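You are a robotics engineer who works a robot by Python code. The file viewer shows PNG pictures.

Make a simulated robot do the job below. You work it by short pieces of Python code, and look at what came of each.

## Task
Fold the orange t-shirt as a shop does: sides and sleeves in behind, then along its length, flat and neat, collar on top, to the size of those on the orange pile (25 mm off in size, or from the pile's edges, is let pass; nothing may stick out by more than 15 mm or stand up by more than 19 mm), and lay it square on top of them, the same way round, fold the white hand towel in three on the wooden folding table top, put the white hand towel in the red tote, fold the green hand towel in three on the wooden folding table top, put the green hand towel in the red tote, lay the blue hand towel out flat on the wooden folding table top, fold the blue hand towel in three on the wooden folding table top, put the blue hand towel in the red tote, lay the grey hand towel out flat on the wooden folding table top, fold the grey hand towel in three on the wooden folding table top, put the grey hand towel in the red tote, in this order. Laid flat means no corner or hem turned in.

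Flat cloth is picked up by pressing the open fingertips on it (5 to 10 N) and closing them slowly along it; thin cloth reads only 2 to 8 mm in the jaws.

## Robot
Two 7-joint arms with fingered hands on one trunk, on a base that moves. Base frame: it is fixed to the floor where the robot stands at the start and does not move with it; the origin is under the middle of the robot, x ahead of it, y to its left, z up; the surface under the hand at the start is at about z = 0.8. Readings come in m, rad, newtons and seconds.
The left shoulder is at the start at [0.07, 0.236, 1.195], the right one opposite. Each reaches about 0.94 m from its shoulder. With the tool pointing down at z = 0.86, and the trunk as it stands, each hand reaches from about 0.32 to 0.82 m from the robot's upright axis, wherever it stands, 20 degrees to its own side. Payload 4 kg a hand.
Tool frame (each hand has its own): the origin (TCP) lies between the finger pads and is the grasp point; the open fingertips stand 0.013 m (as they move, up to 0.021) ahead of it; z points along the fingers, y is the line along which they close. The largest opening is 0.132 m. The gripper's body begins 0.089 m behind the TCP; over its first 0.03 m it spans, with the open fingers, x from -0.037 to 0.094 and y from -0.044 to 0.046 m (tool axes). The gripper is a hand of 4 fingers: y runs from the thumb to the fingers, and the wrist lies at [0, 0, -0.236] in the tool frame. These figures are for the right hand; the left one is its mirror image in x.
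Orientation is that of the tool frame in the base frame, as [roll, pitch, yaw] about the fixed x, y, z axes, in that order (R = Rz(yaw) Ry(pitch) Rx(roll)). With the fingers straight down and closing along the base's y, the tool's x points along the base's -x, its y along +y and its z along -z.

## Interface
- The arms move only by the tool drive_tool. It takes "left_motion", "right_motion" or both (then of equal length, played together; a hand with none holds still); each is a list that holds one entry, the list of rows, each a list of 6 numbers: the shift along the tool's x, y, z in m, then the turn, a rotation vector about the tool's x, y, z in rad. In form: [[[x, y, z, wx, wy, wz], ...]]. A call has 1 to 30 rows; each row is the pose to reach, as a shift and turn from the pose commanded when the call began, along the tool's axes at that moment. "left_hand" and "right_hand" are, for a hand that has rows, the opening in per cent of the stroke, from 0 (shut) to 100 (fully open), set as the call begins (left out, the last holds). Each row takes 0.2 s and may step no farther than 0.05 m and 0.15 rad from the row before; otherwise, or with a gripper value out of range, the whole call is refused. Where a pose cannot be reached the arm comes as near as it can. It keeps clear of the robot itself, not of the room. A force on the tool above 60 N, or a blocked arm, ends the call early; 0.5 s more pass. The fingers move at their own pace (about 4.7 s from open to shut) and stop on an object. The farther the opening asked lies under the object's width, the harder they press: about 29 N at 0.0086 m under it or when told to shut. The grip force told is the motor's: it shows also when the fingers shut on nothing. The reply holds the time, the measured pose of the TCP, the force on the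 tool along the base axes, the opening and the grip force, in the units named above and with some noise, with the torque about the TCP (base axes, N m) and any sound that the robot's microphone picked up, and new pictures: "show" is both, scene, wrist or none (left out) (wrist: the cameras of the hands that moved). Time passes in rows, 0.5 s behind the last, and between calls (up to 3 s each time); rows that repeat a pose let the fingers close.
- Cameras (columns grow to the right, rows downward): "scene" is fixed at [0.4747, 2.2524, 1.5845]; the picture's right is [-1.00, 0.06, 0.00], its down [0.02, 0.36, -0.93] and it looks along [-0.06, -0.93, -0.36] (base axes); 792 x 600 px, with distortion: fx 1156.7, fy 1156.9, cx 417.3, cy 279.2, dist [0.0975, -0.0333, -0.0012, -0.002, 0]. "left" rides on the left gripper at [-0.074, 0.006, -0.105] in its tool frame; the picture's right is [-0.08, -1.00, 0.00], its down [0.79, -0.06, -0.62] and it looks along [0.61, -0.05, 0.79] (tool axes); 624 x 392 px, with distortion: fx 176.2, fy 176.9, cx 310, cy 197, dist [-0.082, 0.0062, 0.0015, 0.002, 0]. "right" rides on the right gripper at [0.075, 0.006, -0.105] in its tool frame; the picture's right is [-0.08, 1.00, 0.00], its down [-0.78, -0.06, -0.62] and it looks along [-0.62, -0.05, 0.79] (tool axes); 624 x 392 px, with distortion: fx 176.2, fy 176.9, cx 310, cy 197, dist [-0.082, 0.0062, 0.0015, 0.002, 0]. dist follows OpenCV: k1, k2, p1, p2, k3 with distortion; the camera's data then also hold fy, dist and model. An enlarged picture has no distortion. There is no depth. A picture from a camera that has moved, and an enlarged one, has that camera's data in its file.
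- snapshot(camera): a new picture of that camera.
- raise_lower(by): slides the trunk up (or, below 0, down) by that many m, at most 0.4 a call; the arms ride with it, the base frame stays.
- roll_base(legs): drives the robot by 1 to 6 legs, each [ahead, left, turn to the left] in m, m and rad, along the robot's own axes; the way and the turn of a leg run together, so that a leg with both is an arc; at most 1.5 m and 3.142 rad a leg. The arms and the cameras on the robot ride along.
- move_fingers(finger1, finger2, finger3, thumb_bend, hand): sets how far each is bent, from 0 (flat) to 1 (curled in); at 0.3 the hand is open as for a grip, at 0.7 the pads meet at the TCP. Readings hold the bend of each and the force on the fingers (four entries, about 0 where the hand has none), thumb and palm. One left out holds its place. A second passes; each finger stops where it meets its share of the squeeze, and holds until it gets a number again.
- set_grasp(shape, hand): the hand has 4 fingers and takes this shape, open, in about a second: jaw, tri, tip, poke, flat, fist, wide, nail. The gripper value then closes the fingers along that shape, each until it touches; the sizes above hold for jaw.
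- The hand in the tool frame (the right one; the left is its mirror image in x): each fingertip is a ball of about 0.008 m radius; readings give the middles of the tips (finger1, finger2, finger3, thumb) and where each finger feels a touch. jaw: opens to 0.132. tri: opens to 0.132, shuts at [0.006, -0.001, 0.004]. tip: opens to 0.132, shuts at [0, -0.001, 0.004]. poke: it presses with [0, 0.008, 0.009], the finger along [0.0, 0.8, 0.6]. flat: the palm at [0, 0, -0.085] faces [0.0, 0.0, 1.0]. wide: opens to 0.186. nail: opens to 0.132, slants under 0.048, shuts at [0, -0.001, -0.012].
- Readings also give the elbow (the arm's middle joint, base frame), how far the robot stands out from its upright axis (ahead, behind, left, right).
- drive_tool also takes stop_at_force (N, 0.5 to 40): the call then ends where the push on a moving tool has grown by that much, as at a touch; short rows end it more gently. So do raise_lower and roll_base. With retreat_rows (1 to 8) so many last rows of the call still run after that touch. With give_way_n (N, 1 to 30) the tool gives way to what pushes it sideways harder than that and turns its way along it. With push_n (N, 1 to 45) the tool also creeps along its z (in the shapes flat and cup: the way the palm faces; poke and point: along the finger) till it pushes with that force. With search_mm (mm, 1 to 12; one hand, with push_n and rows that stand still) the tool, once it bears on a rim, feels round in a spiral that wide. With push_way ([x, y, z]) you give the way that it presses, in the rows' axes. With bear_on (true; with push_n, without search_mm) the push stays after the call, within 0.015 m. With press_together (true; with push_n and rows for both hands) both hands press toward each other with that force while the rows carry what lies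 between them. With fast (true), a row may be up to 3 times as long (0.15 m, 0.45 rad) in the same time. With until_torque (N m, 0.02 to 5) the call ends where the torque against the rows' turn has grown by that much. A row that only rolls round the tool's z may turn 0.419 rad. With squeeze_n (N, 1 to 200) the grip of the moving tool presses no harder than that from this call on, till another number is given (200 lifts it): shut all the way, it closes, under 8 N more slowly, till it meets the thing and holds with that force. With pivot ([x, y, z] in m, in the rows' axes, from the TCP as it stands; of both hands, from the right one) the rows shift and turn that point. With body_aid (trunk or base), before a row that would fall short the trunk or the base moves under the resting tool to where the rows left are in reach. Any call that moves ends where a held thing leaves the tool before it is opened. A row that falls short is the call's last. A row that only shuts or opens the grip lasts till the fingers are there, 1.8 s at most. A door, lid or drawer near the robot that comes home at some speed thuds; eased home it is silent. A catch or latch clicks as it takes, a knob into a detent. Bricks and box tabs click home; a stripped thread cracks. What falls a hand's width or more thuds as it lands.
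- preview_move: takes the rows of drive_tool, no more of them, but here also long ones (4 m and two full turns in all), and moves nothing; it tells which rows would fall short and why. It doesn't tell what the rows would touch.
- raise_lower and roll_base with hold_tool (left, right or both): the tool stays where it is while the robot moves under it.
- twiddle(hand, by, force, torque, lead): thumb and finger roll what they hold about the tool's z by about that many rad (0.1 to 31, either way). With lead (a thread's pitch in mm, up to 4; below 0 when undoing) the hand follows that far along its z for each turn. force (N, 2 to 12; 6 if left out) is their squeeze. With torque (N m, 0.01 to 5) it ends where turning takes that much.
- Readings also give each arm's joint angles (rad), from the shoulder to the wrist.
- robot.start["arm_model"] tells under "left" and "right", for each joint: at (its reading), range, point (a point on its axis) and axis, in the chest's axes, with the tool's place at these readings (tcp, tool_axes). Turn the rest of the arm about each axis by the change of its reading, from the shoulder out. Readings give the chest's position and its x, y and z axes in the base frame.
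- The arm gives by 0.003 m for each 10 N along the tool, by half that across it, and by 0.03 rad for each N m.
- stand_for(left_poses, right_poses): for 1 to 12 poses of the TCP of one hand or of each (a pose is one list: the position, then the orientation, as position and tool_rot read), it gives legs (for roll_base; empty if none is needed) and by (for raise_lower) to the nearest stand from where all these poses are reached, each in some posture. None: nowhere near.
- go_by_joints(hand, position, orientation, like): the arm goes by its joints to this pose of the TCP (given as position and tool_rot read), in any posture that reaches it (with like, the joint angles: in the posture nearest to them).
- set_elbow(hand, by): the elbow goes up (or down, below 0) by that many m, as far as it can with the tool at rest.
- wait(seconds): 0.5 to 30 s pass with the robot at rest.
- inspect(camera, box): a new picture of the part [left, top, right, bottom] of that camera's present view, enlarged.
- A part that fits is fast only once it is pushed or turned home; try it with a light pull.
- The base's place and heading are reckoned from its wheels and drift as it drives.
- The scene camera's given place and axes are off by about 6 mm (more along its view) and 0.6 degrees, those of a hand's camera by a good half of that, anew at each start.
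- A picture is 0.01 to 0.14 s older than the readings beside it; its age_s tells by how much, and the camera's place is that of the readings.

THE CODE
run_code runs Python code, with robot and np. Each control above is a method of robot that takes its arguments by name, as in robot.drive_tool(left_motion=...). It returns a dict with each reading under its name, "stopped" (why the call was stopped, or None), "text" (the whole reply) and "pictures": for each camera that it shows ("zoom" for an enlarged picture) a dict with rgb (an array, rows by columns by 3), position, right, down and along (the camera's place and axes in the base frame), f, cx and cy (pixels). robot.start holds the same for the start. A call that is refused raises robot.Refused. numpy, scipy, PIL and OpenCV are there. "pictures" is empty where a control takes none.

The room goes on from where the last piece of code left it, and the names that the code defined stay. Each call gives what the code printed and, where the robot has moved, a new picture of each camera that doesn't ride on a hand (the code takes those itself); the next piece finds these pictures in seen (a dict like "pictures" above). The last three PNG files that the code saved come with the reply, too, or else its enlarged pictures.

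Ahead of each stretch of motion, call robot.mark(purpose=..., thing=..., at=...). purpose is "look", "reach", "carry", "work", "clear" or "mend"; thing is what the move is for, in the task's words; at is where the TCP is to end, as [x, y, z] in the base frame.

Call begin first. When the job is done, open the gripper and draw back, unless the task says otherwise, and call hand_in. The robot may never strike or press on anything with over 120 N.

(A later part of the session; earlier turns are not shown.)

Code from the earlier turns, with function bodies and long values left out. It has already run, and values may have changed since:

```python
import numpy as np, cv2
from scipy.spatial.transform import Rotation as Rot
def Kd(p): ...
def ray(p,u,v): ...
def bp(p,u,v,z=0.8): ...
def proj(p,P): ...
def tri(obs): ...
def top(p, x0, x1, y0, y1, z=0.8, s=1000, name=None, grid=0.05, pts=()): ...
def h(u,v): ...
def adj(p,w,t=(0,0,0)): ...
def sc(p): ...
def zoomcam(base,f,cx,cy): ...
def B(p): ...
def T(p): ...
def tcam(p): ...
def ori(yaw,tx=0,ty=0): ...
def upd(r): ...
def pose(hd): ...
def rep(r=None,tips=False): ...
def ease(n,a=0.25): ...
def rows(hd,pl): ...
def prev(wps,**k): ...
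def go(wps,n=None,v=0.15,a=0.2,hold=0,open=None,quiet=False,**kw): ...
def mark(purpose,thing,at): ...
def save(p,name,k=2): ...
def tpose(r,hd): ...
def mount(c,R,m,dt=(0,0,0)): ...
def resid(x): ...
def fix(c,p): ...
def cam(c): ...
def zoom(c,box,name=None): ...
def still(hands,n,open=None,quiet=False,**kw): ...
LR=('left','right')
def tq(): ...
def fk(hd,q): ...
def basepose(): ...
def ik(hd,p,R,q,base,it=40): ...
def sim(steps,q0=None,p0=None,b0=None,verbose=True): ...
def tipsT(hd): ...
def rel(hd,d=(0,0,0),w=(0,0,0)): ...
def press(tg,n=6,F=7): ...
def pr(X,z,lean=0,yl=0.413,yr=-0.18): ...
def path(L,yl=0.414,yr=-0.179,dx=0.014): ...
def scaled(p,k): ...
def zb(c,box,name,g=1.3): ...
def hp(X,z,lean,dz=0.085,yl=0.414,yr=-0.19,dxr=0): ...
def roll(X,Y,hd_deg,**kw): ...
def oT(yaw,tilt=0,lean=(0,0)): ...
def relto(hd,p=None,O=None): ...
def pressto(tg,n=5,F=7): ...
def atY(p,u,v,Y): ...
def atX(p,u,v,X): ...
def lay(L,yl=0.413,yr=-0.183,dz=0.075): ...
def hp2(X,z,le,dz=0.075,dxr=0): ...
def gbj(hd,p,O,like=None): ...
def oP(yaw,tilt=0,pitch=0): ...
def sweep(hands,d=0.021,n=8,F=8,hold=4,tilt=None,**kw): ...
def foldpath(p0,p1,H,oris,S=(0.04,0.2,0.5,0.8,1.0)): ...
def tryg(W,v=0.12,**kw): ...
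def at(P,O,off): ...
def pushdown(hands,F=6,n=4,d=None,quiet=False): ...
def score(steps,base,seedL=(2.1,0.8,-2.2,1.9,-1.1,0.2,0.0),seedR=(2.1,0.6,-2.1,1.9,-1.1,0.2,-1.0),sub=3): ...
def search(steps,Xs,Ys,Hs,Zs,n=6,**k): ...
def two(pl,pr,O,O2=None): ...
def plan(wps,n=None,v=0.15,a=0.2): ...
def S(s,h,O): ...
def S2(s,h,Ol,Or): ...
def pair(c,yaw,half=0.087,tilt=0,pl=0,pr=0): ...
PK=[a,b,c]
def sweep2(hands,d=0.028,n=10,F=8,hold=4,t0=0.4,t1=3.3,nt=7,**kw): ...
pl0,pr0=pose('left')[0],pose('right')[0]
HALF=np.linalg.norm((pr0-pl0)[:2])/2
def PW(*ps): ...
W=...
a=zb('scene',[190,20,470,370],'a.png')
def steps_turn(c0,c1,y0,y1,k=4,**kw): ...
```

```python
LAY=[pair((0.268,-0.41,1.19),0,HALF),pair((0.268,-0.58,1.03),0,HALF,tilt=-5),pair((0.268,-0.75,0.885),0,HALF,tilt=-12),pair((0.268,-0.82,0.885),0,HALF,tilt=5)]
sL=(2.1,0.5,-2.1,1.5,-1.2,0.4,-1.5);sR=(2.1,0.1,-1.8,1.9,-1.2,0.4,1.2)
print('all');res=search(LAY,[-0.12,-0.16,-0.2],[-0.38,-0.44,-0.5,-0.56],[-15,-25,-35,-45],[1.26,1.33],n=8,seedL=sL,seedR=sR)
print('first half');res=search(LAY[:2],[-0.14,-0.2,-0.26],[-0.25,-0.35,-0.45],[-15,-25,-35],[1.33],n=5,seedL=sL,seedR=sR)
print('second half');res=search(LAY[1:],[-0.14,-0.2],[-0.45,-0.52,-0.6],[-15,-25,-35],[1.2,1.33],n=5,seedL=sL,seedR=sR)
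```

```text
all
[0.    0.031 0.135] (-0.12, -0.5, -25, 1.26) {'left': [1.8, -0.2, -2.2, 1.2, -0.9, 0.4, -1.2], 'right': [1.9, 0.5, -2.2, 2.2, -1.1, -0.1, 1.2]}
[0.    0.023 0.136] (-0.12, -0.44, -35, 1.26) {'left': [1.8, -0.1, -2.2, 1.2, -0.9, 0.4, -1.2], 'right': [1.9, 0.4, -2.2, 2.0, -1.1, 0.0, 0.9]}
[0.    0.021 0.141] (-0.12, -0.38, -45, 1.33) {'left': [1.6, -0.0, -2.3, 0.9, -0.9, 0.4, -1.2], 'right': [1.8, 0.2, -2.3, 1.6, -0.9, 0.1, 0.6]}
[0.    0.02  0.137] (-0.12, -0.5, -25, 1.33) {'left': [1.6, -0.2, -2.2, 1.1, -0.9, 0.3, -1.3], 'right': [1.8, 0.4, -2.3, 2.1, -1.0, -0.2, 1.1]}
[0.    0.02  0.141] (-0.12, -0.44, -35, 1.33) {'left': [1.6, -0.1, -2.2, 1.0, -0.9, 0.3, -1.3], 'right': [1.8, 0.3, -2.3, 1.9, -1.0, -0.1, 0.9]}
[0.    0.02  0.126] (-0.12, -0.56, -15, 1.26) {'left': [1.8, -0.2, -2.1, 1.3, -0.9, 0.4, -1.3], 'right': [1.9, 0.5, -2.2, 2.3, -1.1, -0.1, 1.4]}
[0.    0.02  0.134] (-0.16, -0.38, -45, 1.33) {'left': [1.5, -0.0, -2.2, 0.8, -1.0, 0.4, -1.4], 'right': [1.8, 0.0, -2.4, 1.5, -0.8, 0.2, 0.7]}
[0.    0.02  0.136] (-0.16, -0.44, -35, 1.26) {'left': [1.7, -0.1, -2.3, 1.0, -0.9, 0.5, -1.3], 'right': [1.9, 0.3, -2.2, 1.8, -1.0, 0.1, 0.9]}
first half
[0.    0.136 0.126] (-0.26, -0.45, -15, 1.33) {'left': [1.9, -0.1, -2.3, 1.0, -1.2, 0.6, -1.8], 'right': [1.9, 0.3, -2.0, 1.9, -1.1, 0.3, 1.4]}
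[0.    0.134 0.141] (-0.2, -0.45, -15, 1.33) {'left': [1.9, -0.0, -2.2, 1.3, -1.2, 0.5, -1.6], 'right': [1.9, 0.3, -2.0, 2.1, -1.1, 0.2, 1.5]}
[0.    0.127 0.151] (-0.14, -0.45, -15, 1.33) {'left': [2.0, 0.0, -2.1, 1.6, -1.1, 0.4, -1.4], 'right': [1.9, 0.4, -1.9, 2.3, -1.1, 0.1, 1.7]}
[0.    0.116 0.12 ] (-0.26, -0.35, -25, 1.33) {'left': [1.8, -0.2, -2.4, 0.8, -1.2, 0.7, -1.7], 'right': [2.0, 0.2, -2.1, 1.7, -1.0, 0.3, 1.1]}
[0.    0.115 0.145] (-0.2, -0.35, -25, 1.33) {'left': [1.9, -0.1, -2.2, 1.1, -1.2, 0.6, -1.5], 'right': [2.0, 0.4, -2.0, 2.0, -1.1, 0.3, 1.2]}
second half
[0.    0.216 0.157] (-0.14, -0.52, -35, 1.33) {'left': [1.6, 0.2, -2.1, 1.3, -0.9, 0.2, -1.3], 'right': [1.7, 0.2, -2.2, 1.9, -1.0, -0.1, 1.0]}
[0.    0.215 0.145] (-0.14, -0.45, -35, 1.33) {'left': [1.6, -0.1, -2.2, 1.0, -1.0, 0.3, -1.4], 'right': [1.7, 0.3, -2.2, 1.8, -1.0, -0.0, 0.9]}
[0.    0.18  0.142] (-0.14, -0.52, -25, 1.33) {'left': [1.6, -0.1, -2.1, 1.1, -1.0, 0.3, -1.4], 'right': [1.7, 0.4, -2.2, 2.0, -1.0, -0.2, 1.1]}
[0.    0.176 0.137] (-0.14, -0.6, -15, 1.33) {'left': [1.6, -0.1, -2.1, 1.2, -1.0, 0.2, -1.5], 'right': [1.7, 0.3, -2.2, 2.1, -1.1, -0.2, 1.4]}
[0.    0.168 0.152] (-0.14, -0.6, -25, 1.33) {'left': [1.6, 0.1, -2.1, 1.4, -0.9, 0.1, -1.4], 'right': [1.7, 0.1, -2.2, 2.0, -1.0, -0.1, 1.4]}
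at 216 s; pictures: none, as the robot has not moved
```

```python
def carryto(P,b_from,b_to):
    "poses P (table frame, wanted when the base is at b_from) as they must be with the base at b_to"
    Rz=Rot.from_euler('z',np.radians(b_to[2]-b_from[2]));out={}
    for hd,(p,O) in P.items():
        q=Rz.apply(np.array(p)-[b_from[0],b_from[1],0])+[b_to[0],b_to[1],b_to[3]-b_from[3]];out[hd]=(q,Rz*O)
    return out
bn=basepose()
for bd in ([-0.19,-0.45,-27,bn[3]],[-0.17,-0.46,-28,bn[3]],[-0.19,-0.43,-32,bn[3]]):
    bd=np.array(bd)
    E=carryto(pair((0.275,-0.42,1.205),0,HALF),bd,bn);ce=(E['left'][0]+E['right'][0])/2;ye=bn[2]-bd[2]
    ST=steps_turn((0.5,0.22,1.19),ce,170,ye,6)
    print(bd,ce.round(3),ye)
    q,cur,b_=sim([(None,s) for s in ST],verbose=False)
    A=carryto(E,bn,bd)
    sim([(None,A)]+[(None,s) for s in LAY],q0=q,p0=A,b0=bd)
    W=PW(*ST);pl=plan(W,None,0.14,0.45);print(len(pl['left']));print(robot.preview_move(**{hd+'_motion':[rows(hd,pl[hd])] for hd in pl})['text'][:600])
```

```text
[ -0.19    -0.45   -27.       1.3287] [0.312 0.439 1.205] 47.189326103808554
base [ -0.19  -0.45 -27.     1.33] gap 0.14 | l err 0.000 q [2.6, 0.7, -2.4, 1.9, -1.3, 0.6, -1.7] elb [0.22, -0.16, 1.55] | r err 0.000 q [2.4, -0.3, -1.7, 1.6, -1.1, 0.8, 1.6] elb [0.01, -0.67, 1.57]
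base [ -0.19  -0.45 -27.     1.33] gap 0.14 | l err 0.000 q [2.5, 0.8, -2.4, 2.0, -1.3, 0.6, -1.6] elb [0.23, -0.15, 1.54] | r err 0.000 q [2.4, -0.3, -1.7, 1.6, -1.0, 0.8, 1.6] elb [0.02, -0.66, 1.57]
base [ -0.19  -0.45 -27.     1.33] gap 0.15 | l err 0.000 q [2.0, 0.3, -2.3, 1.6, -1.1, 0.4, -1.4] elb [0.29, -0.35, 1.46] | r err 0.000 q [2.1, 0.0, -2.1, 2.0, -0.8, 0.3, 1.5] elb [0.05, -0.82, 1.49]
base [ -0.19  -0.45 -27.     1.33] gap 0.12 | l err 0.022 q [1.5, -0.4, -2.5, 0.6, -1.1, 0.7, -1.5] elb [0.19, -0.55, 1.3] | r err 0.000 q [1.8, 0.4, -2.4, 1.8, -0.7, 0.2, 0.9] elb [0.0, -0.94, 1.38]
base [ -0.19  -0.45 -27.     1.33] gap 0.12 | l err 0.020 q [1.5, -0.4, -2.5, 0.5, -0.8, 0.7, -1.4] elb [0.19, -0.54, 1.29] | r err 0.000 q [1.8, 0.4, -2.3, 1.8, -0.9, 0.0, 0.9] elb [0.01, -0.93, 1.38]
30
right hand would fall short: row 30 (row 30: the arm would meet the robot's body; short by 0.004 m and 0.017 rad; no clear posture reaches the last pose from here; it does with the base 0.071 m ahead and 0.071 to the left; it does with the tool turned by [0.209, -0.157, 0.0] rad about the base axes; with body_aid the robot looks for a place from which the rows are in reach)
left fingertips at the last pose, as now bent (base frame): [[0.278, 0.601, 1.201], [0.316, 0.542, 1.202], [0.25, 0.564, 1.201], [0.334, 0.528, 1.204]]
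right fingertips at the last pose, as now bent (base frame): [[0.142, 0
[ -0.17    -0.46   -28.       1.3287] [0.285 0.436 1.205] 48.189326103808554
base [ -0.17  -0.46 -28.     1.33] gap 0.14 | l err 0.000 q [2.6, 0.8, -2.4, 2.0, -1.3, 0.6, -1.6] elb [0.24, -0.15, 1.54] | r err 0.000 q [2.4, -0.3, -1.7, 1.6, -1.1, 0.8, 1.6] elb [0.03, -0.67, 1.57]
base [ -0.17  -0.46 -28.     1.33] gap 0.15 | l err 0.000 q [2.6, 0.8, -2.4, 2.1, -1.3, 0.6, -1.6] elb [0.24, -0.14, 1.53] | r err 0.000 q [2.4, -0.3, -1.7, 1.7, -1.0, 0.8, 1.7] elb [0.03, -0.67, 1.57]
base [ -0.17  -0.46 -28.     1.33] gap 0.15 | l err 0.000 q [2.1, 0.3, -2.3, 1.7, -1.1, 0.4, -1.3] elb [0.31, -0.35, 1.47] | r err 0.000 q [2.1, 0.0, -2.1, 2.0, -0.8, 0.3, 1.5] elb [0.06, -0.82, 1.49]
base [ -0.17  -0.46 -28.     1.33] gap 0.13 | l err 0.007 q [1.6, -0.4, -2.5, 0.6, -1.1, 0.7, -1.5] elb [0.21, -0.56, 1.3] | r err 0.000 q [1.8, 0.4, -2.4, 1.9, -0.7, 0.1, 0.9] elb [0.02, -0.95, 1.38]
base [ -0.17  -0.46 -28.     1.33] gap 0.12 | l err 0.005 q [1.5, -0.3, -2.3, 0.7, -1.0, 0.5, -1.5] elb [0.23, -0.55, 1.29] | r err 0.000 q [1.8, 0.4, -2.3, 1.8, -0.9, -0.0, 0.9] elb [0.02, -0.94, 1.38]
30
right hand would fall short: row 29, 30 (row 29: the arm would meet the robot's body; short by 0.006 m and 0.017 rad; no clear posture reaches the last pose from here; it does with the base 0.0 m ahead and 0.1 to the left; it does with the tool turned by [0.262, 0.035, 0.0] rad about the base axes; with body_aid the robot looks for a place from which the rows are in reach)
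left fingertips at the last pose, as now bent (base frame): [[0.249, 0.595, 1.201], [0.288, 0.537, 1.202], [0.221, 0.558, 1.201], [0.306, 0.524, 1.204]]
right fingertips at the last pose, as now bent (base frame): [[0.116, 0
[ -0.19    -0.43   -32.       1.3287] [0.295 0.451 1.205] 52.189326103808554
base [ -0.19  -0.43 -32.     1.33] gap 0.15 | l err 0.000 q [2.6, 0.8, -2.4, 2.0, -1.3, 0.6, -1.6] elb [0.24, -0.15, 1.54] | r err 0.000 q [2.4, -0.3, -1.7, 1.6, -1.1, 0.8, 1.5] elb [-0.01, -0.65, 1.57]
base [ -0.19  -0.43 -32.     1.33] gap 0.15 | l err 0.000 q [2.6, 0.8, -2.4, 2.0, -1.3, 0.6, -1.6] elb [0.25, -0.14, 1.53] | r err 0.000 q [2.4, -0.4, -1.7, 1.6, -1.0, 0.8, 1.6] elb [-0.0, -0.65, 1.57]
base [ -0.19  -0.43 -32.     1.33] gap 0.15 | l err 0.000 q [2.0, 0.3, -2.3, 1.7, -1.1, 0.4, -1.4] elb [0.3, -0.35, 1.46] | r err 0.000 q [2.1, -0.0, -2.1, 1.9, -0.8, 0.4, 1.4] elb [0.02, -0.8, 1.49]
base [ -0.19  -0.43 -32.     1.33] gap 0.12 | l err 0.017 q [1.5, -0.4, -2.5, 0.4, -1.2, 0.7, -1.7] elb [0.18, -0.56, 1.27] | r err 0.000 q [1.8, 0.3, -2.4, 1.7, -0.7, 0.3, 0.8] elb [-0.02, -0.91, 1.38]
base [ -0.19  -0.43 -32.     1.33] gap 0.11 | l err 0.014 q [1.5, -0.4, -2.5, 0.4, -0.9, 0.7, -1.5] elb [0.19, -0.55, 1.27] | r err 0.000 q [1.8, 0.3, -2.3, 1.7, -0.9, 0.1, 0.8] elb [-0.01, -0.91, 1.38]
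30
right hand would fall short: row 28, 29, 30 (row 28: the arm would meet the robot's body; short by 0.008 m and 0.035 rad; no clear posture reaches the last pose from here; it does with the base 0.071 m ahead and 0.071 to the left; it does with the tool turned by [0.227, -0.14, 0.0] rad about the base axes; with body_aid the robot looks for a place from which the rows are in reach)
left fingertips at the last pose, as now bent (base frame): [[0.248, 0.611, 1.201], [0.291, 0.556, 1.202], [0.223, 0.572, 1.201], [0.31, 0.544, 1.204]]
right fingertips at the last pose, as now bent (base frame): [[0
at 216 s; pictures: scene
```

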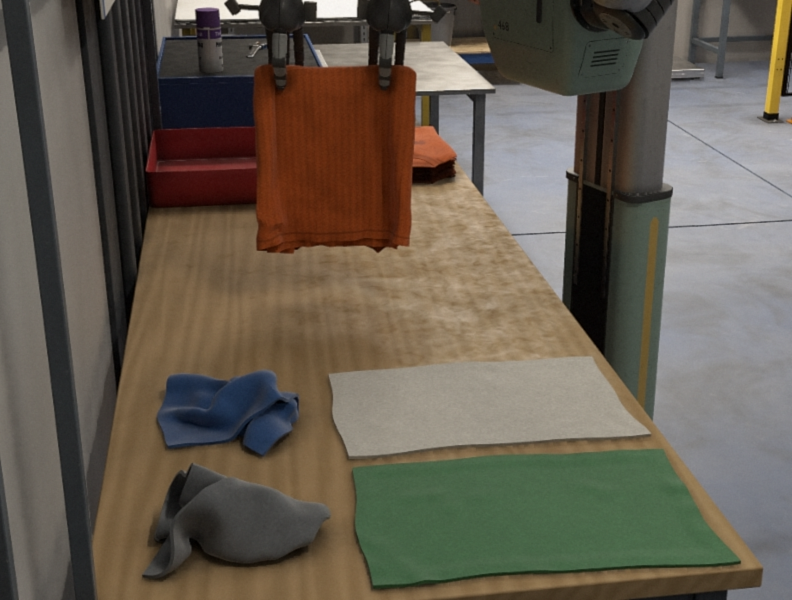

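```python
for bd in ([-0.19,-0.35,-27,bn[3]],[-0.2,-0.38,-22,bn[3]]):
    bd=np.array(bd)
    E=carryto(pair((0.275,-0.41,1.205),0,HALF),bd,bn);ce=(E['left'][0]+E['right'][0])/2;ye=bn[2]-bd[2]
    ST=steps_turn((0.5,0.22,1.19),ce,170,ye,6)
    print(bd,ce.round(3),ye)
    q,cur,b_=sim([(None,s) for s in ST],verbose=False)
    A=carryto(E,bn,bd)
    sim([(None,A)]+[(None,s) for s in LAY[:2]]+[(np.array([-0.14,-0.52,-32,bn[3]]),{})]+[(None,s) for s in LAY[2:]],q0=q,p0=A,b0=bd)
    W=PW(*ST);pl=plan(W,None,0.14,0.45);print(len(pl['left']));print(robot.preview_move(**{hd+'_motion':[rows(hd,pl[hd])] for hd in pl})['text'][:300])
```

```text
[ -0.19    -0.35   -27.       1.3287] [0.378 0.378 1.205] 47.189326103808554
base [ -0.19  -0.35 -27.     1.33] gap 0.14 | l err 0.000 q [2.5, 0.5, -2.3, 1.8, -1.2, 0.7, -1.5] elb [0.23, -0.14, 1.56] | r err 0.000 q [2.4, -0.1, -1.8, 1.8, -1.1, 0.7, 1.5] elb [0.0, -0.64, 1.58]
base [ -0.19  -0.35 -27.     1.33] gap 0.14 | l err 0.000 q [2.4, 0.5, -2.3, 1.8, -1.2, 0.7, -1.5] elb [0.24, -0.14, 1.56] | r err 0.000 q [2.4, -0.1, -1.8, 1.8, -1.0, 0.7, 1.5] elb [0.0, -0.65, 1.57]
base [ -0.19  -0.35 -27.     1.33] gap 0.15 | l err 0.000 q [2.0, -0.0, -2.3, 1.3, -1.1, 0.6, -1.4] elb [0.25, -0.35, 1.45] | r err 0.000 q [2.1, 0.3, -2.2, 2.0, -0.9, 0.3, 1.2] elb [0.0, -0.79, 1.49]
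base [ -0.14  -0.52 -32.     1.33] gap 0.15 | l err 0.000 q [2.1, 0.6, -2.3, 2.1, -1.1, 0.3, -1.2] elb [0.36, -0.35, 1.47] | r err 0.000 q [2.1, -0.2, -1.9, 2.0, -0.9, 0.3, 1.6] elb [0.09, -0.85, 1.48]
base [ -0.14  -0.52 -32.     1.33] gap 0.15 | l err 0.000 q [1.7, -0.0, -2.3, 1.2, -1.1, 0.4, -1.3] elb [0.32, -0.57, 1.35] | r err 0.000 q [1.8, 0.2, -2.3, 1.9, -0.7, 0.1, 1.1] elb [0.05, -0.99, 1.37]
base [ -0.14  -0.52 -32.     1.33] gap 0.15 | l err 0.000 q [1.6, 0.1, -2.2, 1.3, -0.9, 0.2, -1.3] elb [0.34, -0.54, 1.33] | r err 0.000 q [1.8, 0.2, -2.3, 1.9, -0.9, -0.1, 1.1] elb [0.06, -0.97, 1.38]
30
every row is in reach
left fingertips at the last pose, as now bent (base frame): [[0.349, 0.546, 1.201], [0.387, 0.487, 1.202], [0.321, 0.509, 1.201], [0.406, 0.473, 1.204]]
right fingertips at the last pose, as now bent (base frame): [[0.213, 0.371, 1.201], [0.279, 0.349, 1.199], [0.241, 0.408, 1.
[ -0.2     -0.38   -22.       1.3287] [0.39  0.374 1.205] 42.189326103808554
base [ -0.2   -0.38 -22.     1.33] gap 0.13 | l err 0.000 q [2.4, 0.4, -2.3, 1.7, -1.2, 0.7, -1.6] elb [0.21, -0.16, 1.56] | r err 0.000 q [2.4, -0.1, -1.8, 1.8, -1.1, 0.7, 1.6] elb [0.02, -0.66, 1.58]
base [ -0.2   -0.38 -22.     1.33] gap 0.14 | l err 0.000 q [2.4, 0.5, -2.3, 1.8, -1.2, 0.7, -1.6] elb [0.21, -0.15, 1.56] | r err 0.000 q [2.4, -0.1, -1.8, 1.8, -1.0, 0.7, 1.6] elb [0.02, -0.66, 1.57]
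base [ -0.2   -0.38 -22.     1.33] gap 0.14 | l err 0.000 q [2.0, -0.1, -2.3, 1.2, -1.1, 0.6, -1.5] elb [0.23, -0.36, 1.44] | r err 0.000 q [2.1, 0.3, -2.2, 2.0, -0.9, 0.3, 1.3] elb [0.03, -0.8, 1.49]
base [ -0.14  -0.52 -32.     1.33] gap 0.15 | l err 0.000 q [2.1, 0.6, -2.3, 2.1, -1.1, 0.3, -1.2] elb [0.36, -0.35, 1.47] | r err 0.000 q [2.1, -0.2, -1.9, 2.0, -0.9, 0.3, 1.6] elb [0.09, -0.85, 1.48]
base [ -0.14  -0.52 -32.     1.33] gap 0.15 | l err 0.000 q [1.7, -0.0, -2.3, 1.2, -1.1, 0.4, -1.3] elb [0.32, -0.57, 1.34] | r err 0.000 q [1.8, 0.2, -2.3, 1.9, -0.7, 0.1, 1.1] elb [0.05, -0.99, 1.38]
base [ -0.14  -0.52 -32.     1.33] gap 0.15 | l err 0.000 q [1.6, 0.1, -2.2, 1.3, -0.9, 0.2, -1.3] elb [0.34, -0.54, 1.33] | r err 0.000 q [1.8, 0.2, -2.3, 1.9, -0.9, -0.1, 1.1] elb [0.06, -0.97, 1.38]
30
every row is in reach
left fingertips at the last pose, as now bent (base frame): [[0.373, 0.542, 1.201], [0.406, 0.481, 1.202], [0.342, 0.509, 1.201], [0.423, 0.465, 1.204]]
right fingertips at the last pose, as now bent (base frame): [[0.223, 0.38, 1.201], [0.286, 0.352, 1.199], [0.253, 0.414, 1.2
at 216 s; pictures: scene
```

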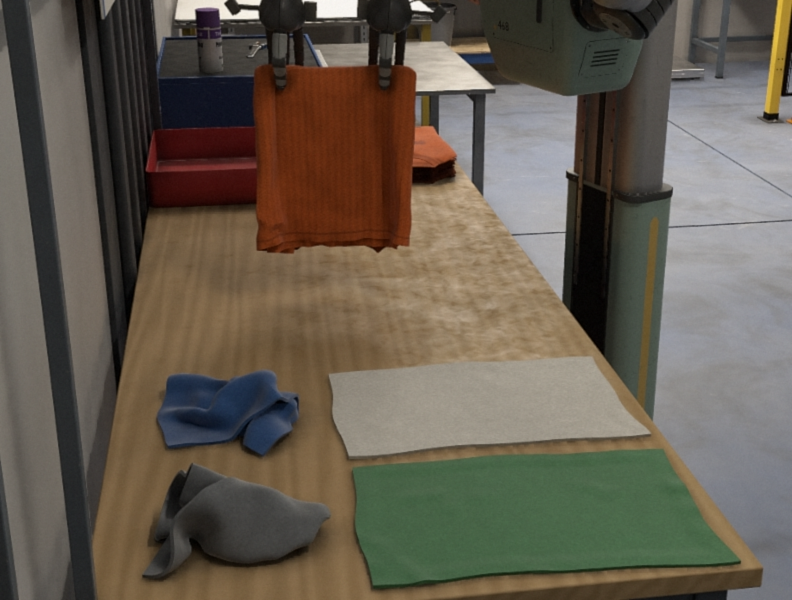

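```python
bd=np.array([-0.19,-0.35,-27,bn[3]])
E=carryto(pair((0.275,-0.40,1.21),0,HALF),bd,bn);ce=(E['left'][0]+E['right'][0])/2;ye=bn[2]-bd[2]
mark('carry','orange t-shirt',[0.364,-0.40,1.21])
ST=steps_turn((0.5,0.22,1.19),ce,170,ye,6)
r=tryg(PW(*ST),n=24,a=0.45)
r=roll(*bd[:3])
a=zb('scene',[290,10,510,200],'a.png');b=zb('left',None,'b.png');c=zb('right',None,'c.png')
```

```text
t 220.8 stopped None base [0.0109, 0.0786, 0.444] chest z 1.3289
  left [0.4304 0.4516 1.2096] z [ 0. -0. -1.] y [-0.73  0.68 -0.  ] F [-1.3 -1.3 -0.3] w 0.013 g 28.7 ff [0.1, 0.1, 0.1, 0.1, 0.1, 0.1] q [ 2.5   0.52 -2.31  1.83 -1.19  0.69 -1.52] elb [0.14 0.54 1.57]
  right [0.3102 0.3215 1.2089] z [ 0. -0. -1.] y [-0.73  0.68 -0.  ] F [ 1.7  1.8 -0.3] w 0.0079 g 29.1 ff [0.0, 0.0, 0.1, 0.0, 0.1, 0.1] q [ 2.32 -0.11 -1.67  1.75 -1.23  0.7   1.47] elb [0.38 0.03 1.56]
t 224.6 stopped None base [-0.1643, -0.3737, -0.374] chest z 1.329
  left [ 0.3565 -0.4015  1.2106] z [ 0. -0. -1.] y [-0.01  1.   -0.  ] F [-1.5 -0.1 -0.1] w 0.0128 g 29.1 ff [0.1, 0.1, 0.0, 0.0, 0.0, 0.1] q [ 2.5   0.52 -2.3   1.83 -1.19  0.7  -1.52] elb [ 0.22 -0.13  1.57]
  right [ 0.1796 -0.4018  1.2091] z [ 0. -0. -1.] y [-0.  1. -0.] F [ 2.1  0.  -0.3] w 0.0079 g 28.9 ff [0.1, 0.1, 0.0, 0.0, 0.1, 0.0] q [ 2.32 -0.11 -1.67  1.74 -1.22  0.7   1.47] elb [ 0.01 -0.65  1.56]
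base now [ -0.198  -0.357 -26.679   1.329]
Traceback (most recent call last):
  File "code12", line 9, in zoom
    return fix(c,p)
  File "code12", line 4, in fix
    return tcam(sc(p)) if c=='scene' else mount(tcam(p),pose(c)[1],MS[c])
                ~~^^^
  File "code6", line 3, in sc
    def sc(p): return adj(p,SW,ST)
                      ~~~^^^^^^^^^
  File "code5", line 20, in adj
    q['position']=np.array(p['position'])+np.array(t);return q
                  ~~~~~~~~~~~~~~~~~~~~~~~^~~~~~~~~~~~
ValueError: operands could not be broadcast together with shapes (3,) (6,)
at 226 s; pictures: scene, 299_zoom.png
```

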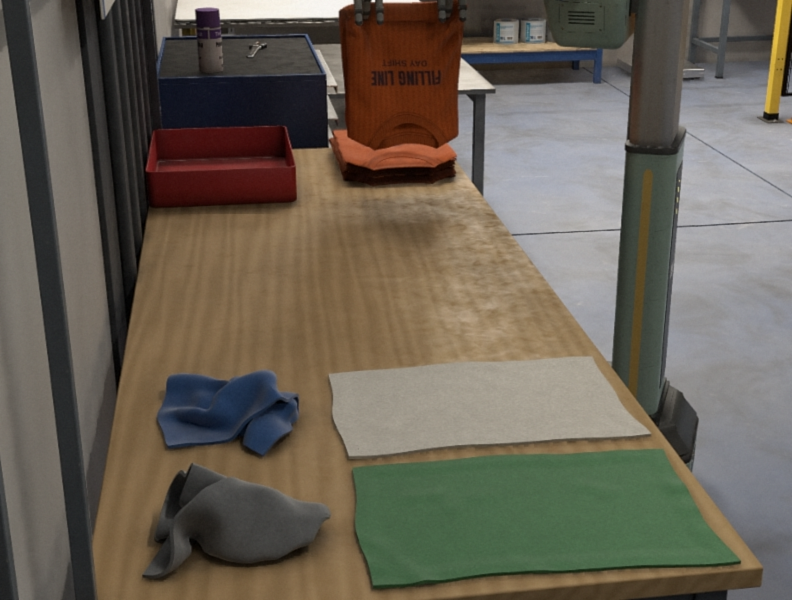

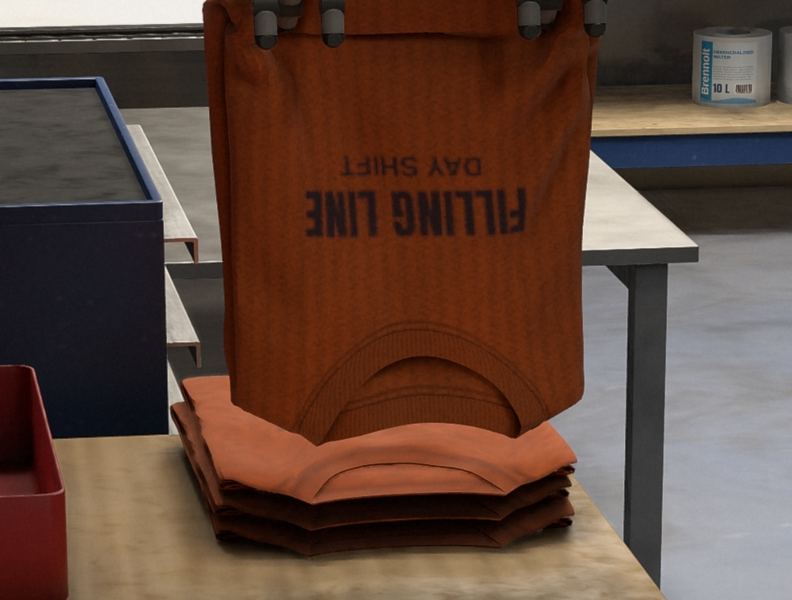

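```python
raw=robot.snapshot(camera='scene')['pictures']['scene']
ST=np.array(B(PK[0]['position']))-np.array(raw['position']);print(ST)
a=zb('scene',[310,70,480,198],'a.png');b=zb('left',None,'b.png');c=zb('right',None,'c.png')
print(a['position'],PK[0]['position'])
```

```text
[-0.00773219  0.00311028 -0.00497794]
[0.67139169 2.20331994 1.57952206] [0.67139169 2.20331994 1.57952206]
at 227 s; pictures: a.png, b.png, c.png
```

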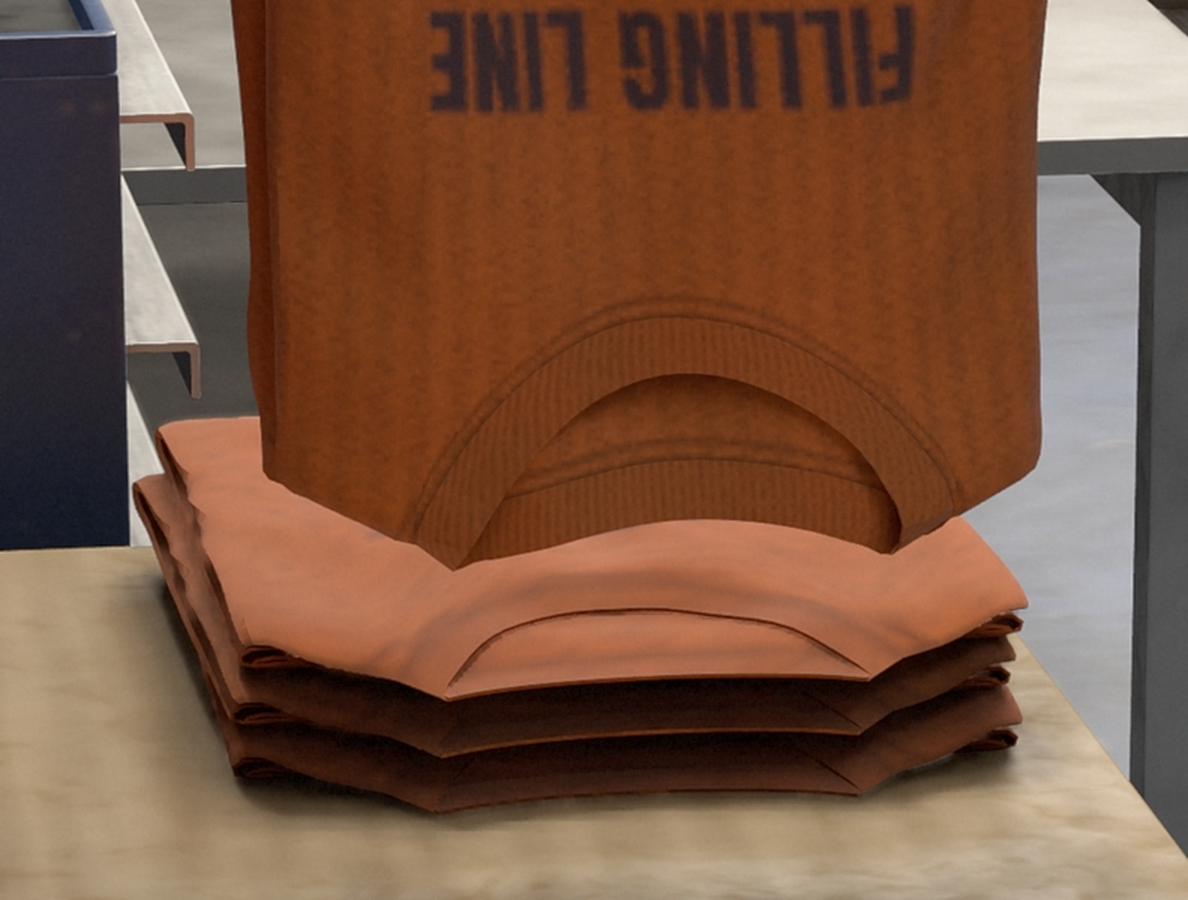

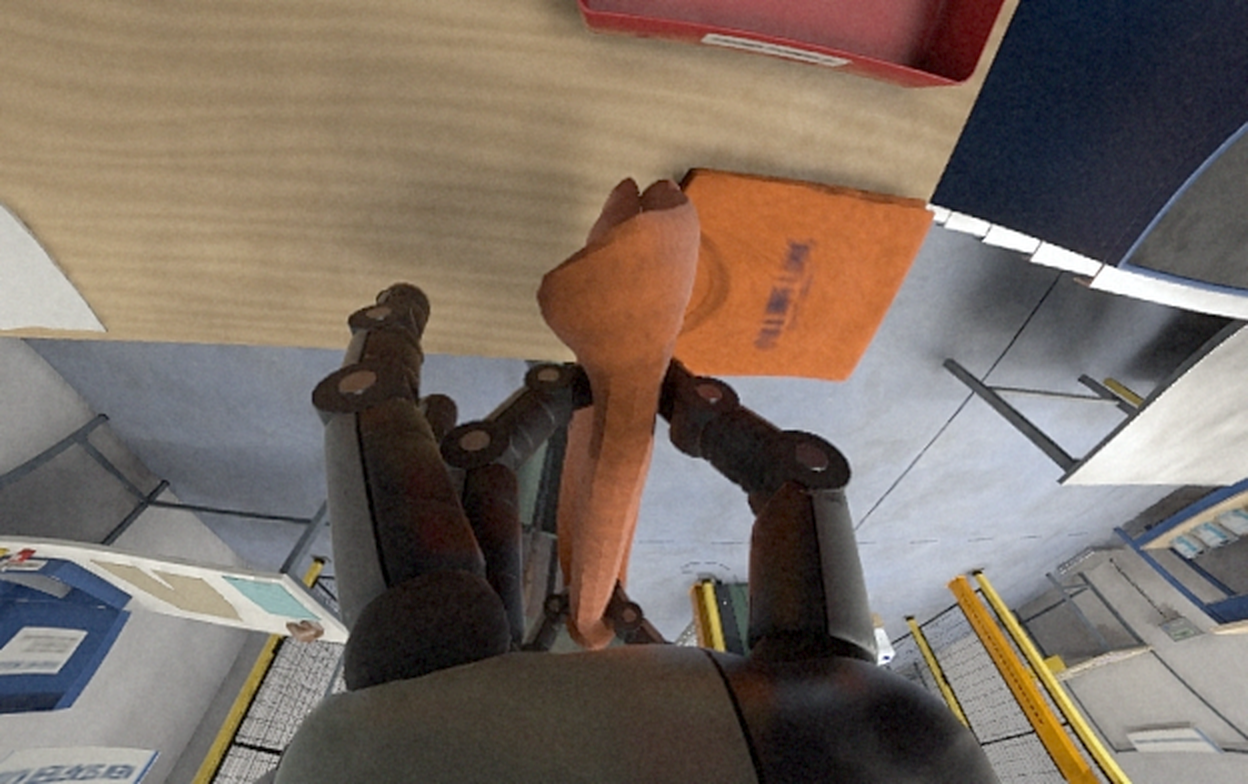

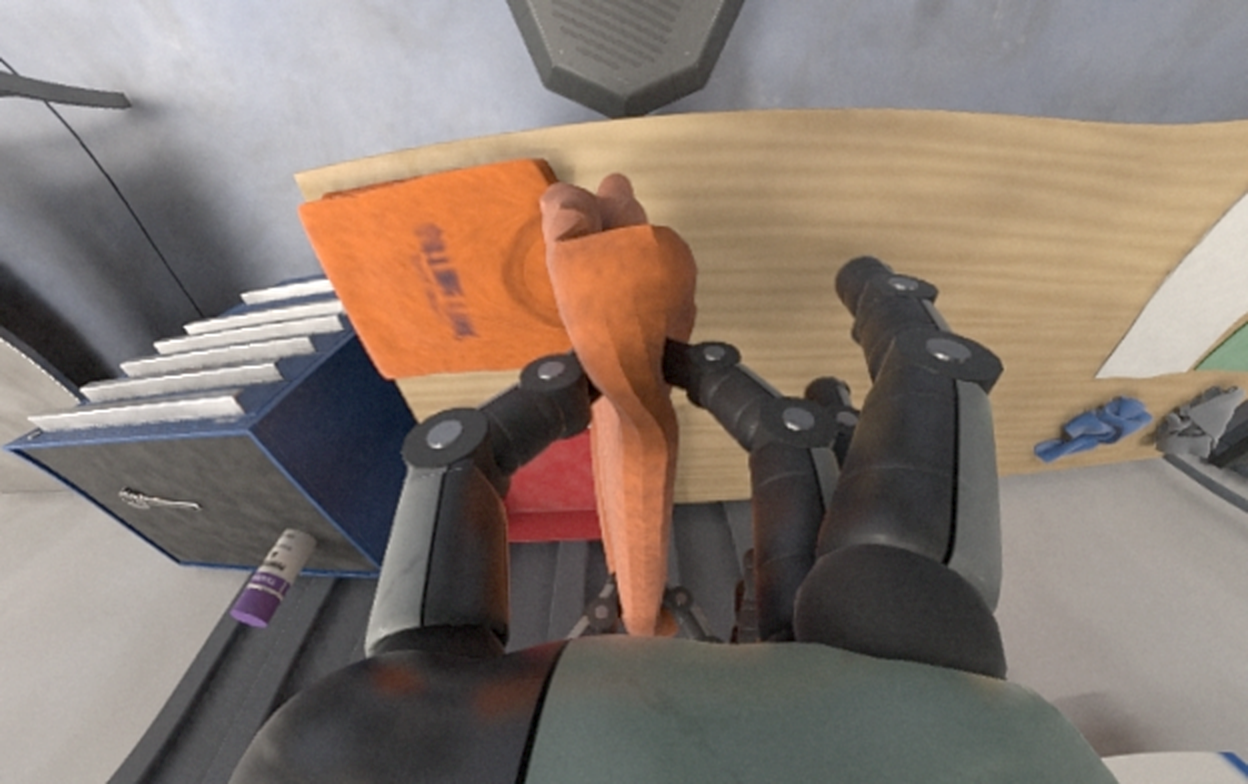

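```python
bz=zb('left',[320,70,490,205],'a.png');cz=zb('right',[135,65,305,200],'b.png')
print(tri([(b,933,211),(c,384,378)]),tri([(b,845,380),(c,300,206)]))
for z in (0.85,0.86):
    print(z,'L',[bp(b,u,v,z).round(3).tolist() for u,v in [(933,211),(845,380),(697,173)]],'R',[bp(c,u,v,z).round(3).tolist() for u,v in [(384,378),(300,206),(533,159)]])
print('scene tips',[atY(a,u,v,Y).round(3).tolist() for u,v,Y in [(446,697,-0.43),(870,678,-0.43),(440,812,-0.43),(243,645,-0.475),(1027,603,-0.475),(158,428,-0.785),(458,569,-0.385),(893,553,-0.385),(265,477,-0.385),(1039,465,-0.385)]])
```

```text
(array([ 0.40129664, -0.799486  ,  0.86283247]), [np.float64(0.008438378987531333), np.float64(0.008438378987531341)]) (array([ 0.13986516, -0.7941991 ,  0.8656612 ]), [np.float64(0.004537978087073491), np.float64(0.004537978087073319)])
0.85 L [[0.401, -0.8, 0.85], [0.132, -0.802, 0.85], [0.4, -0.485, 0.85]] R [[0.413, -0.823, 0.85], [0.141, -0.814, 0.85], [0.132, -0.5, 0.85]]
0.86 L [[0.402, -0.791, 0.86], [0.138, -0.793, 0.86], [0.401, -0.483, 0.86]] R [[0.406, -0.814, 0.86], [0.14, -0.805, 0.86], [0.131, -0.498, 0.86]]
scene tips [[0.348, -0.43, 0.848], [0.203, -0.43, 0.849], [0.351, -0.43, 0.808], [0.412, -0.475, 0.857], [0.14, -0.475, 0.862], [0.413, -0.785, 0.859], [0.349, -0.385, 0.904], [0.203, -0.385, 0.905], [0.413, -0.385, 0.938], [0.154, -0.385, 0.933]]
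at 227 s; pictures: a.png, b.png
```

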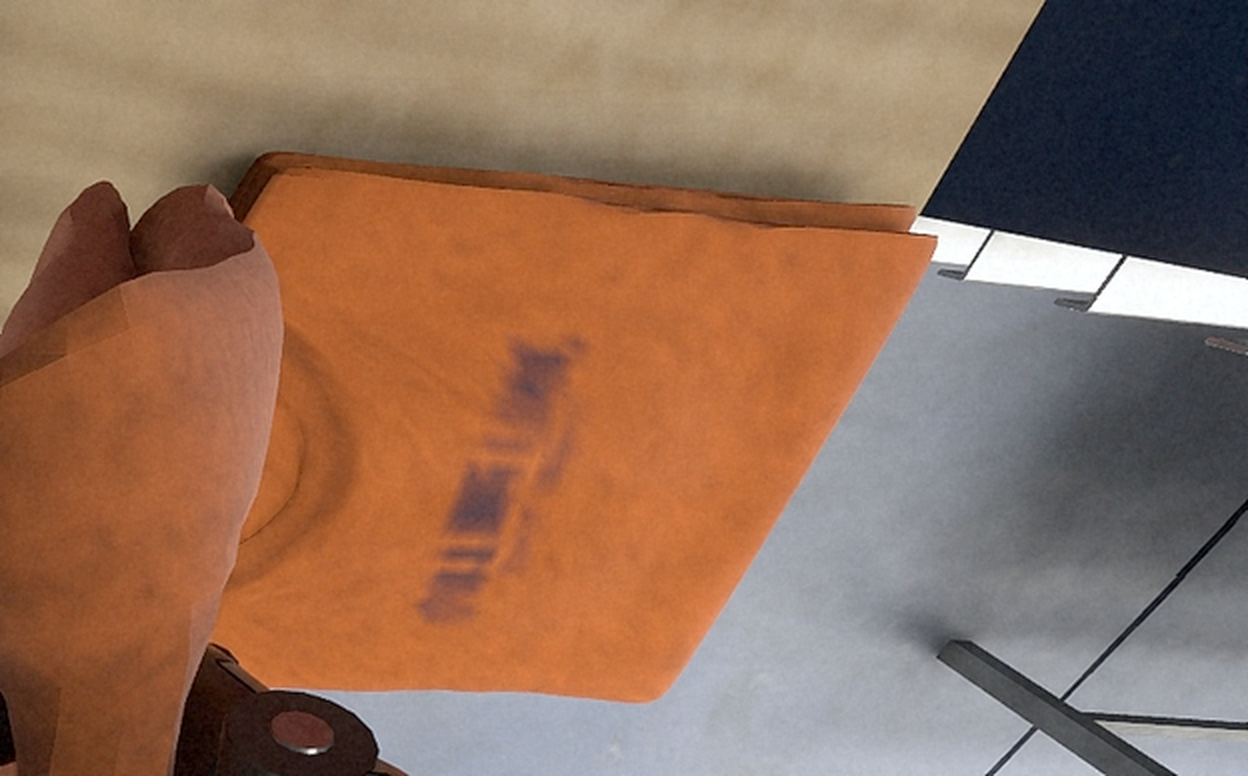

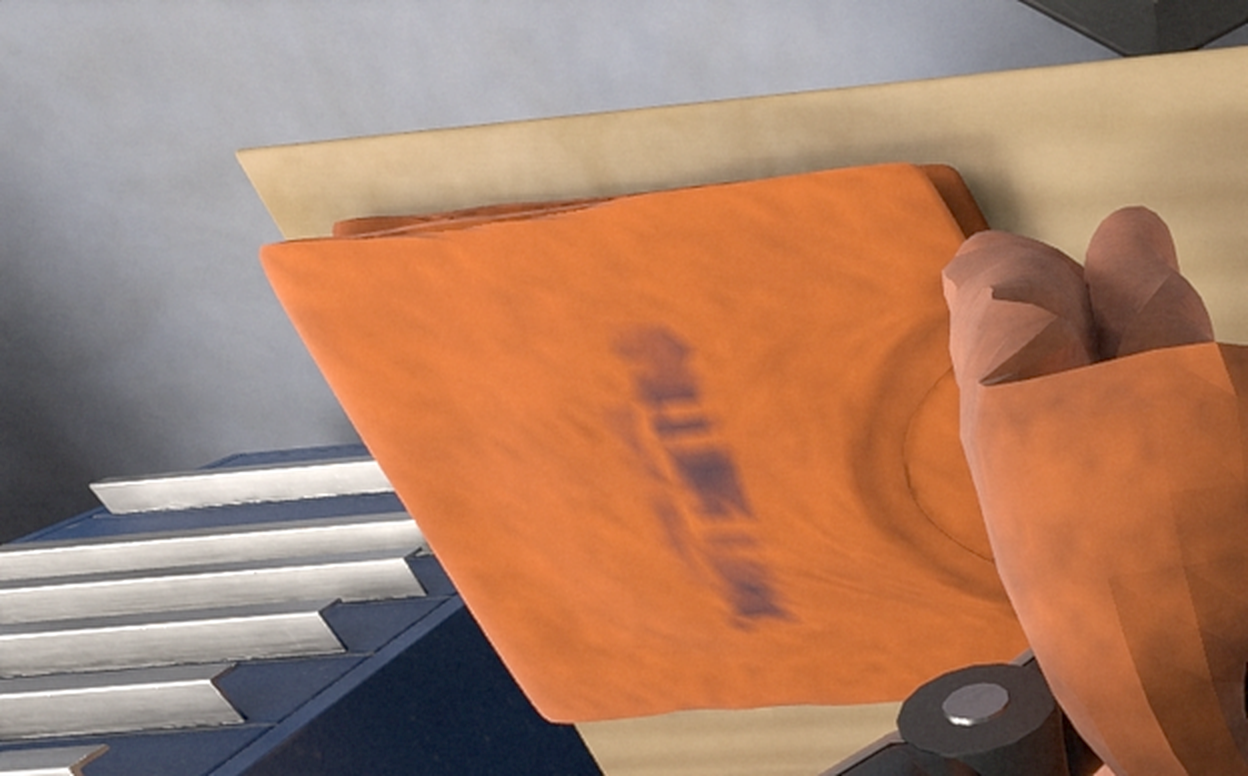

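```python
XC=0.264
mark('carry','orange t-shirt',[0.353,-0.60,1.035])
W=PW(pair((XC,-0.44,1.175),0,HALF),pair((XC,-0.53,1.098),0,HALF,tilt=-3),pair((XC,-0.595,1.038),0,HALF,tilt=-6))
r=tryg(W,v=0.09)
a=zb('scene',[310,60,490,198],'a.png');b=zb('left',None,'b.png');c=zb('right',None,'c.png')
```

```text
t 231.1 stopped None base [-0.1642, -0.3736, -0.374] chest z 1.3292
  left [ 0.3534 -0.5957  1.0381] z [-0.    0.1  -0.99] y [-0.    0.99  0.1 ] F [-1.4  0.3 -0.1] w 0.0128 g 28.7 ff [0.0, 0.0, 0.0, 0.0, 0.0, 0.0] q [ 1.95 -0.05 -2.24  1.21 -1.17  0.6  -1.45] elb [ 0.25 -0.36  1.44]
  right [ 0.175  -0.5958  1.038 ] z [-0.    0.11 -0.99] y [-0.    0.99  0.11] F [2.2 0.3 0.4] w 0.0079 g 29.5 ff [0.0, 0.0, 0.1, 0.1, 0.0, 0.0] q [ 2.01  0.36 -2.04  2.01 -1.03  0.29  1.16] elb [-0.01 -0.82  1.46]
at 231 s; pictures: scene, a.png, b.png, c.png
```

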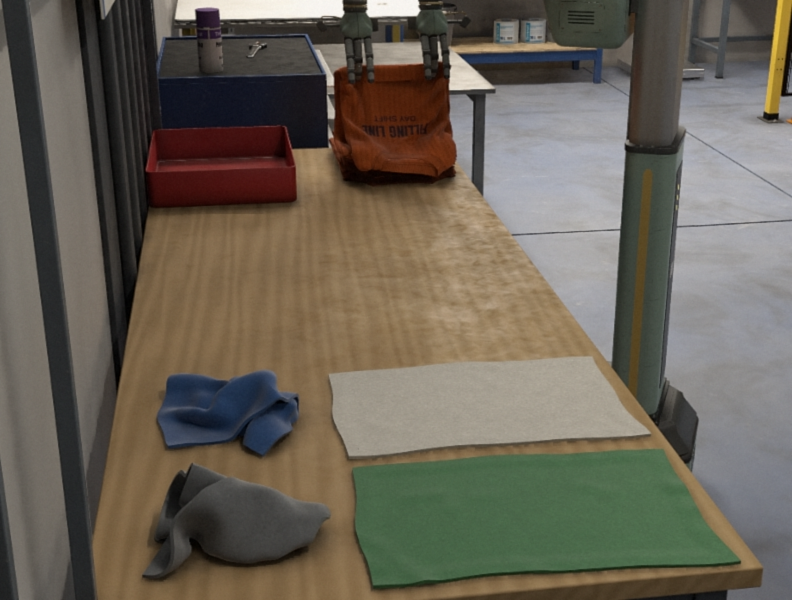

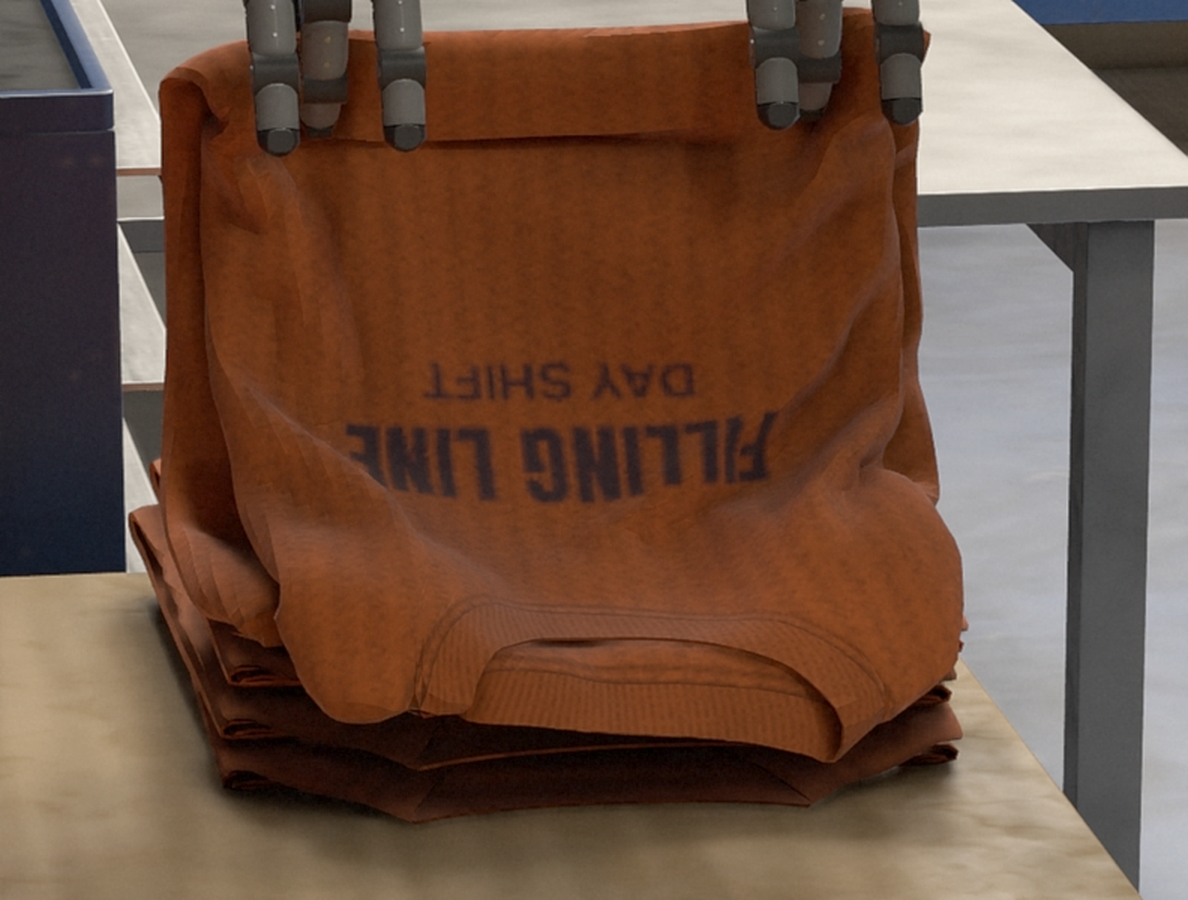

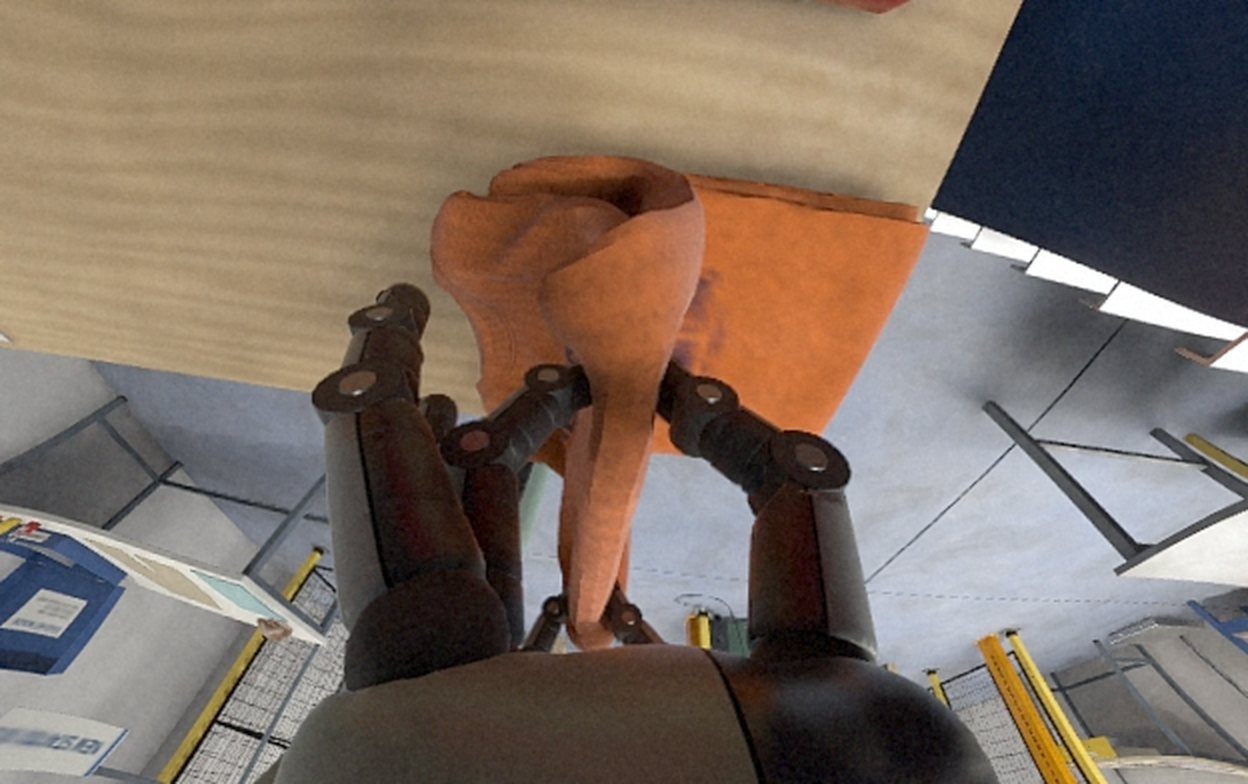

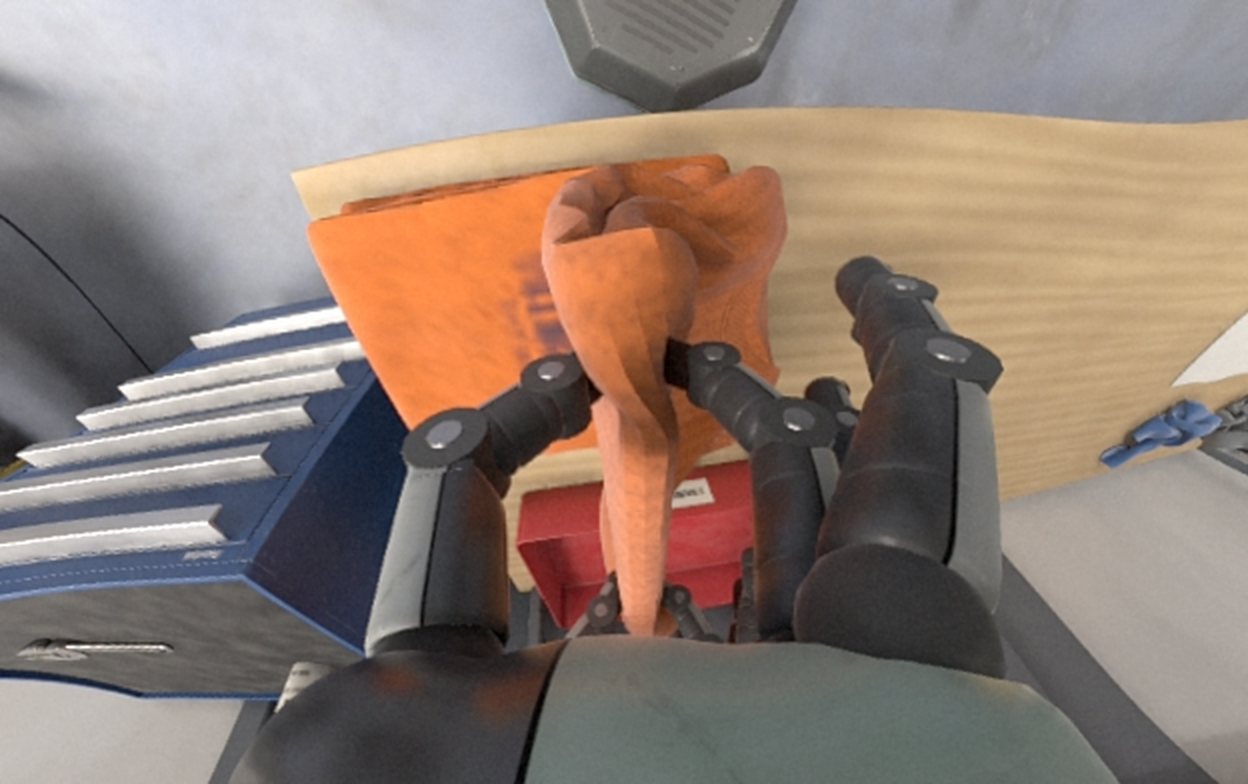

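```python
a=zb('scene',[325,125,415,193],'a.png',g=1.6);b=zb('left',[200,65,360,200],'b.png');c=zb('right',[260,65,420,200],'c.png')
```

```text
at 231 s; pictures: a.png, b.png, c.png
```

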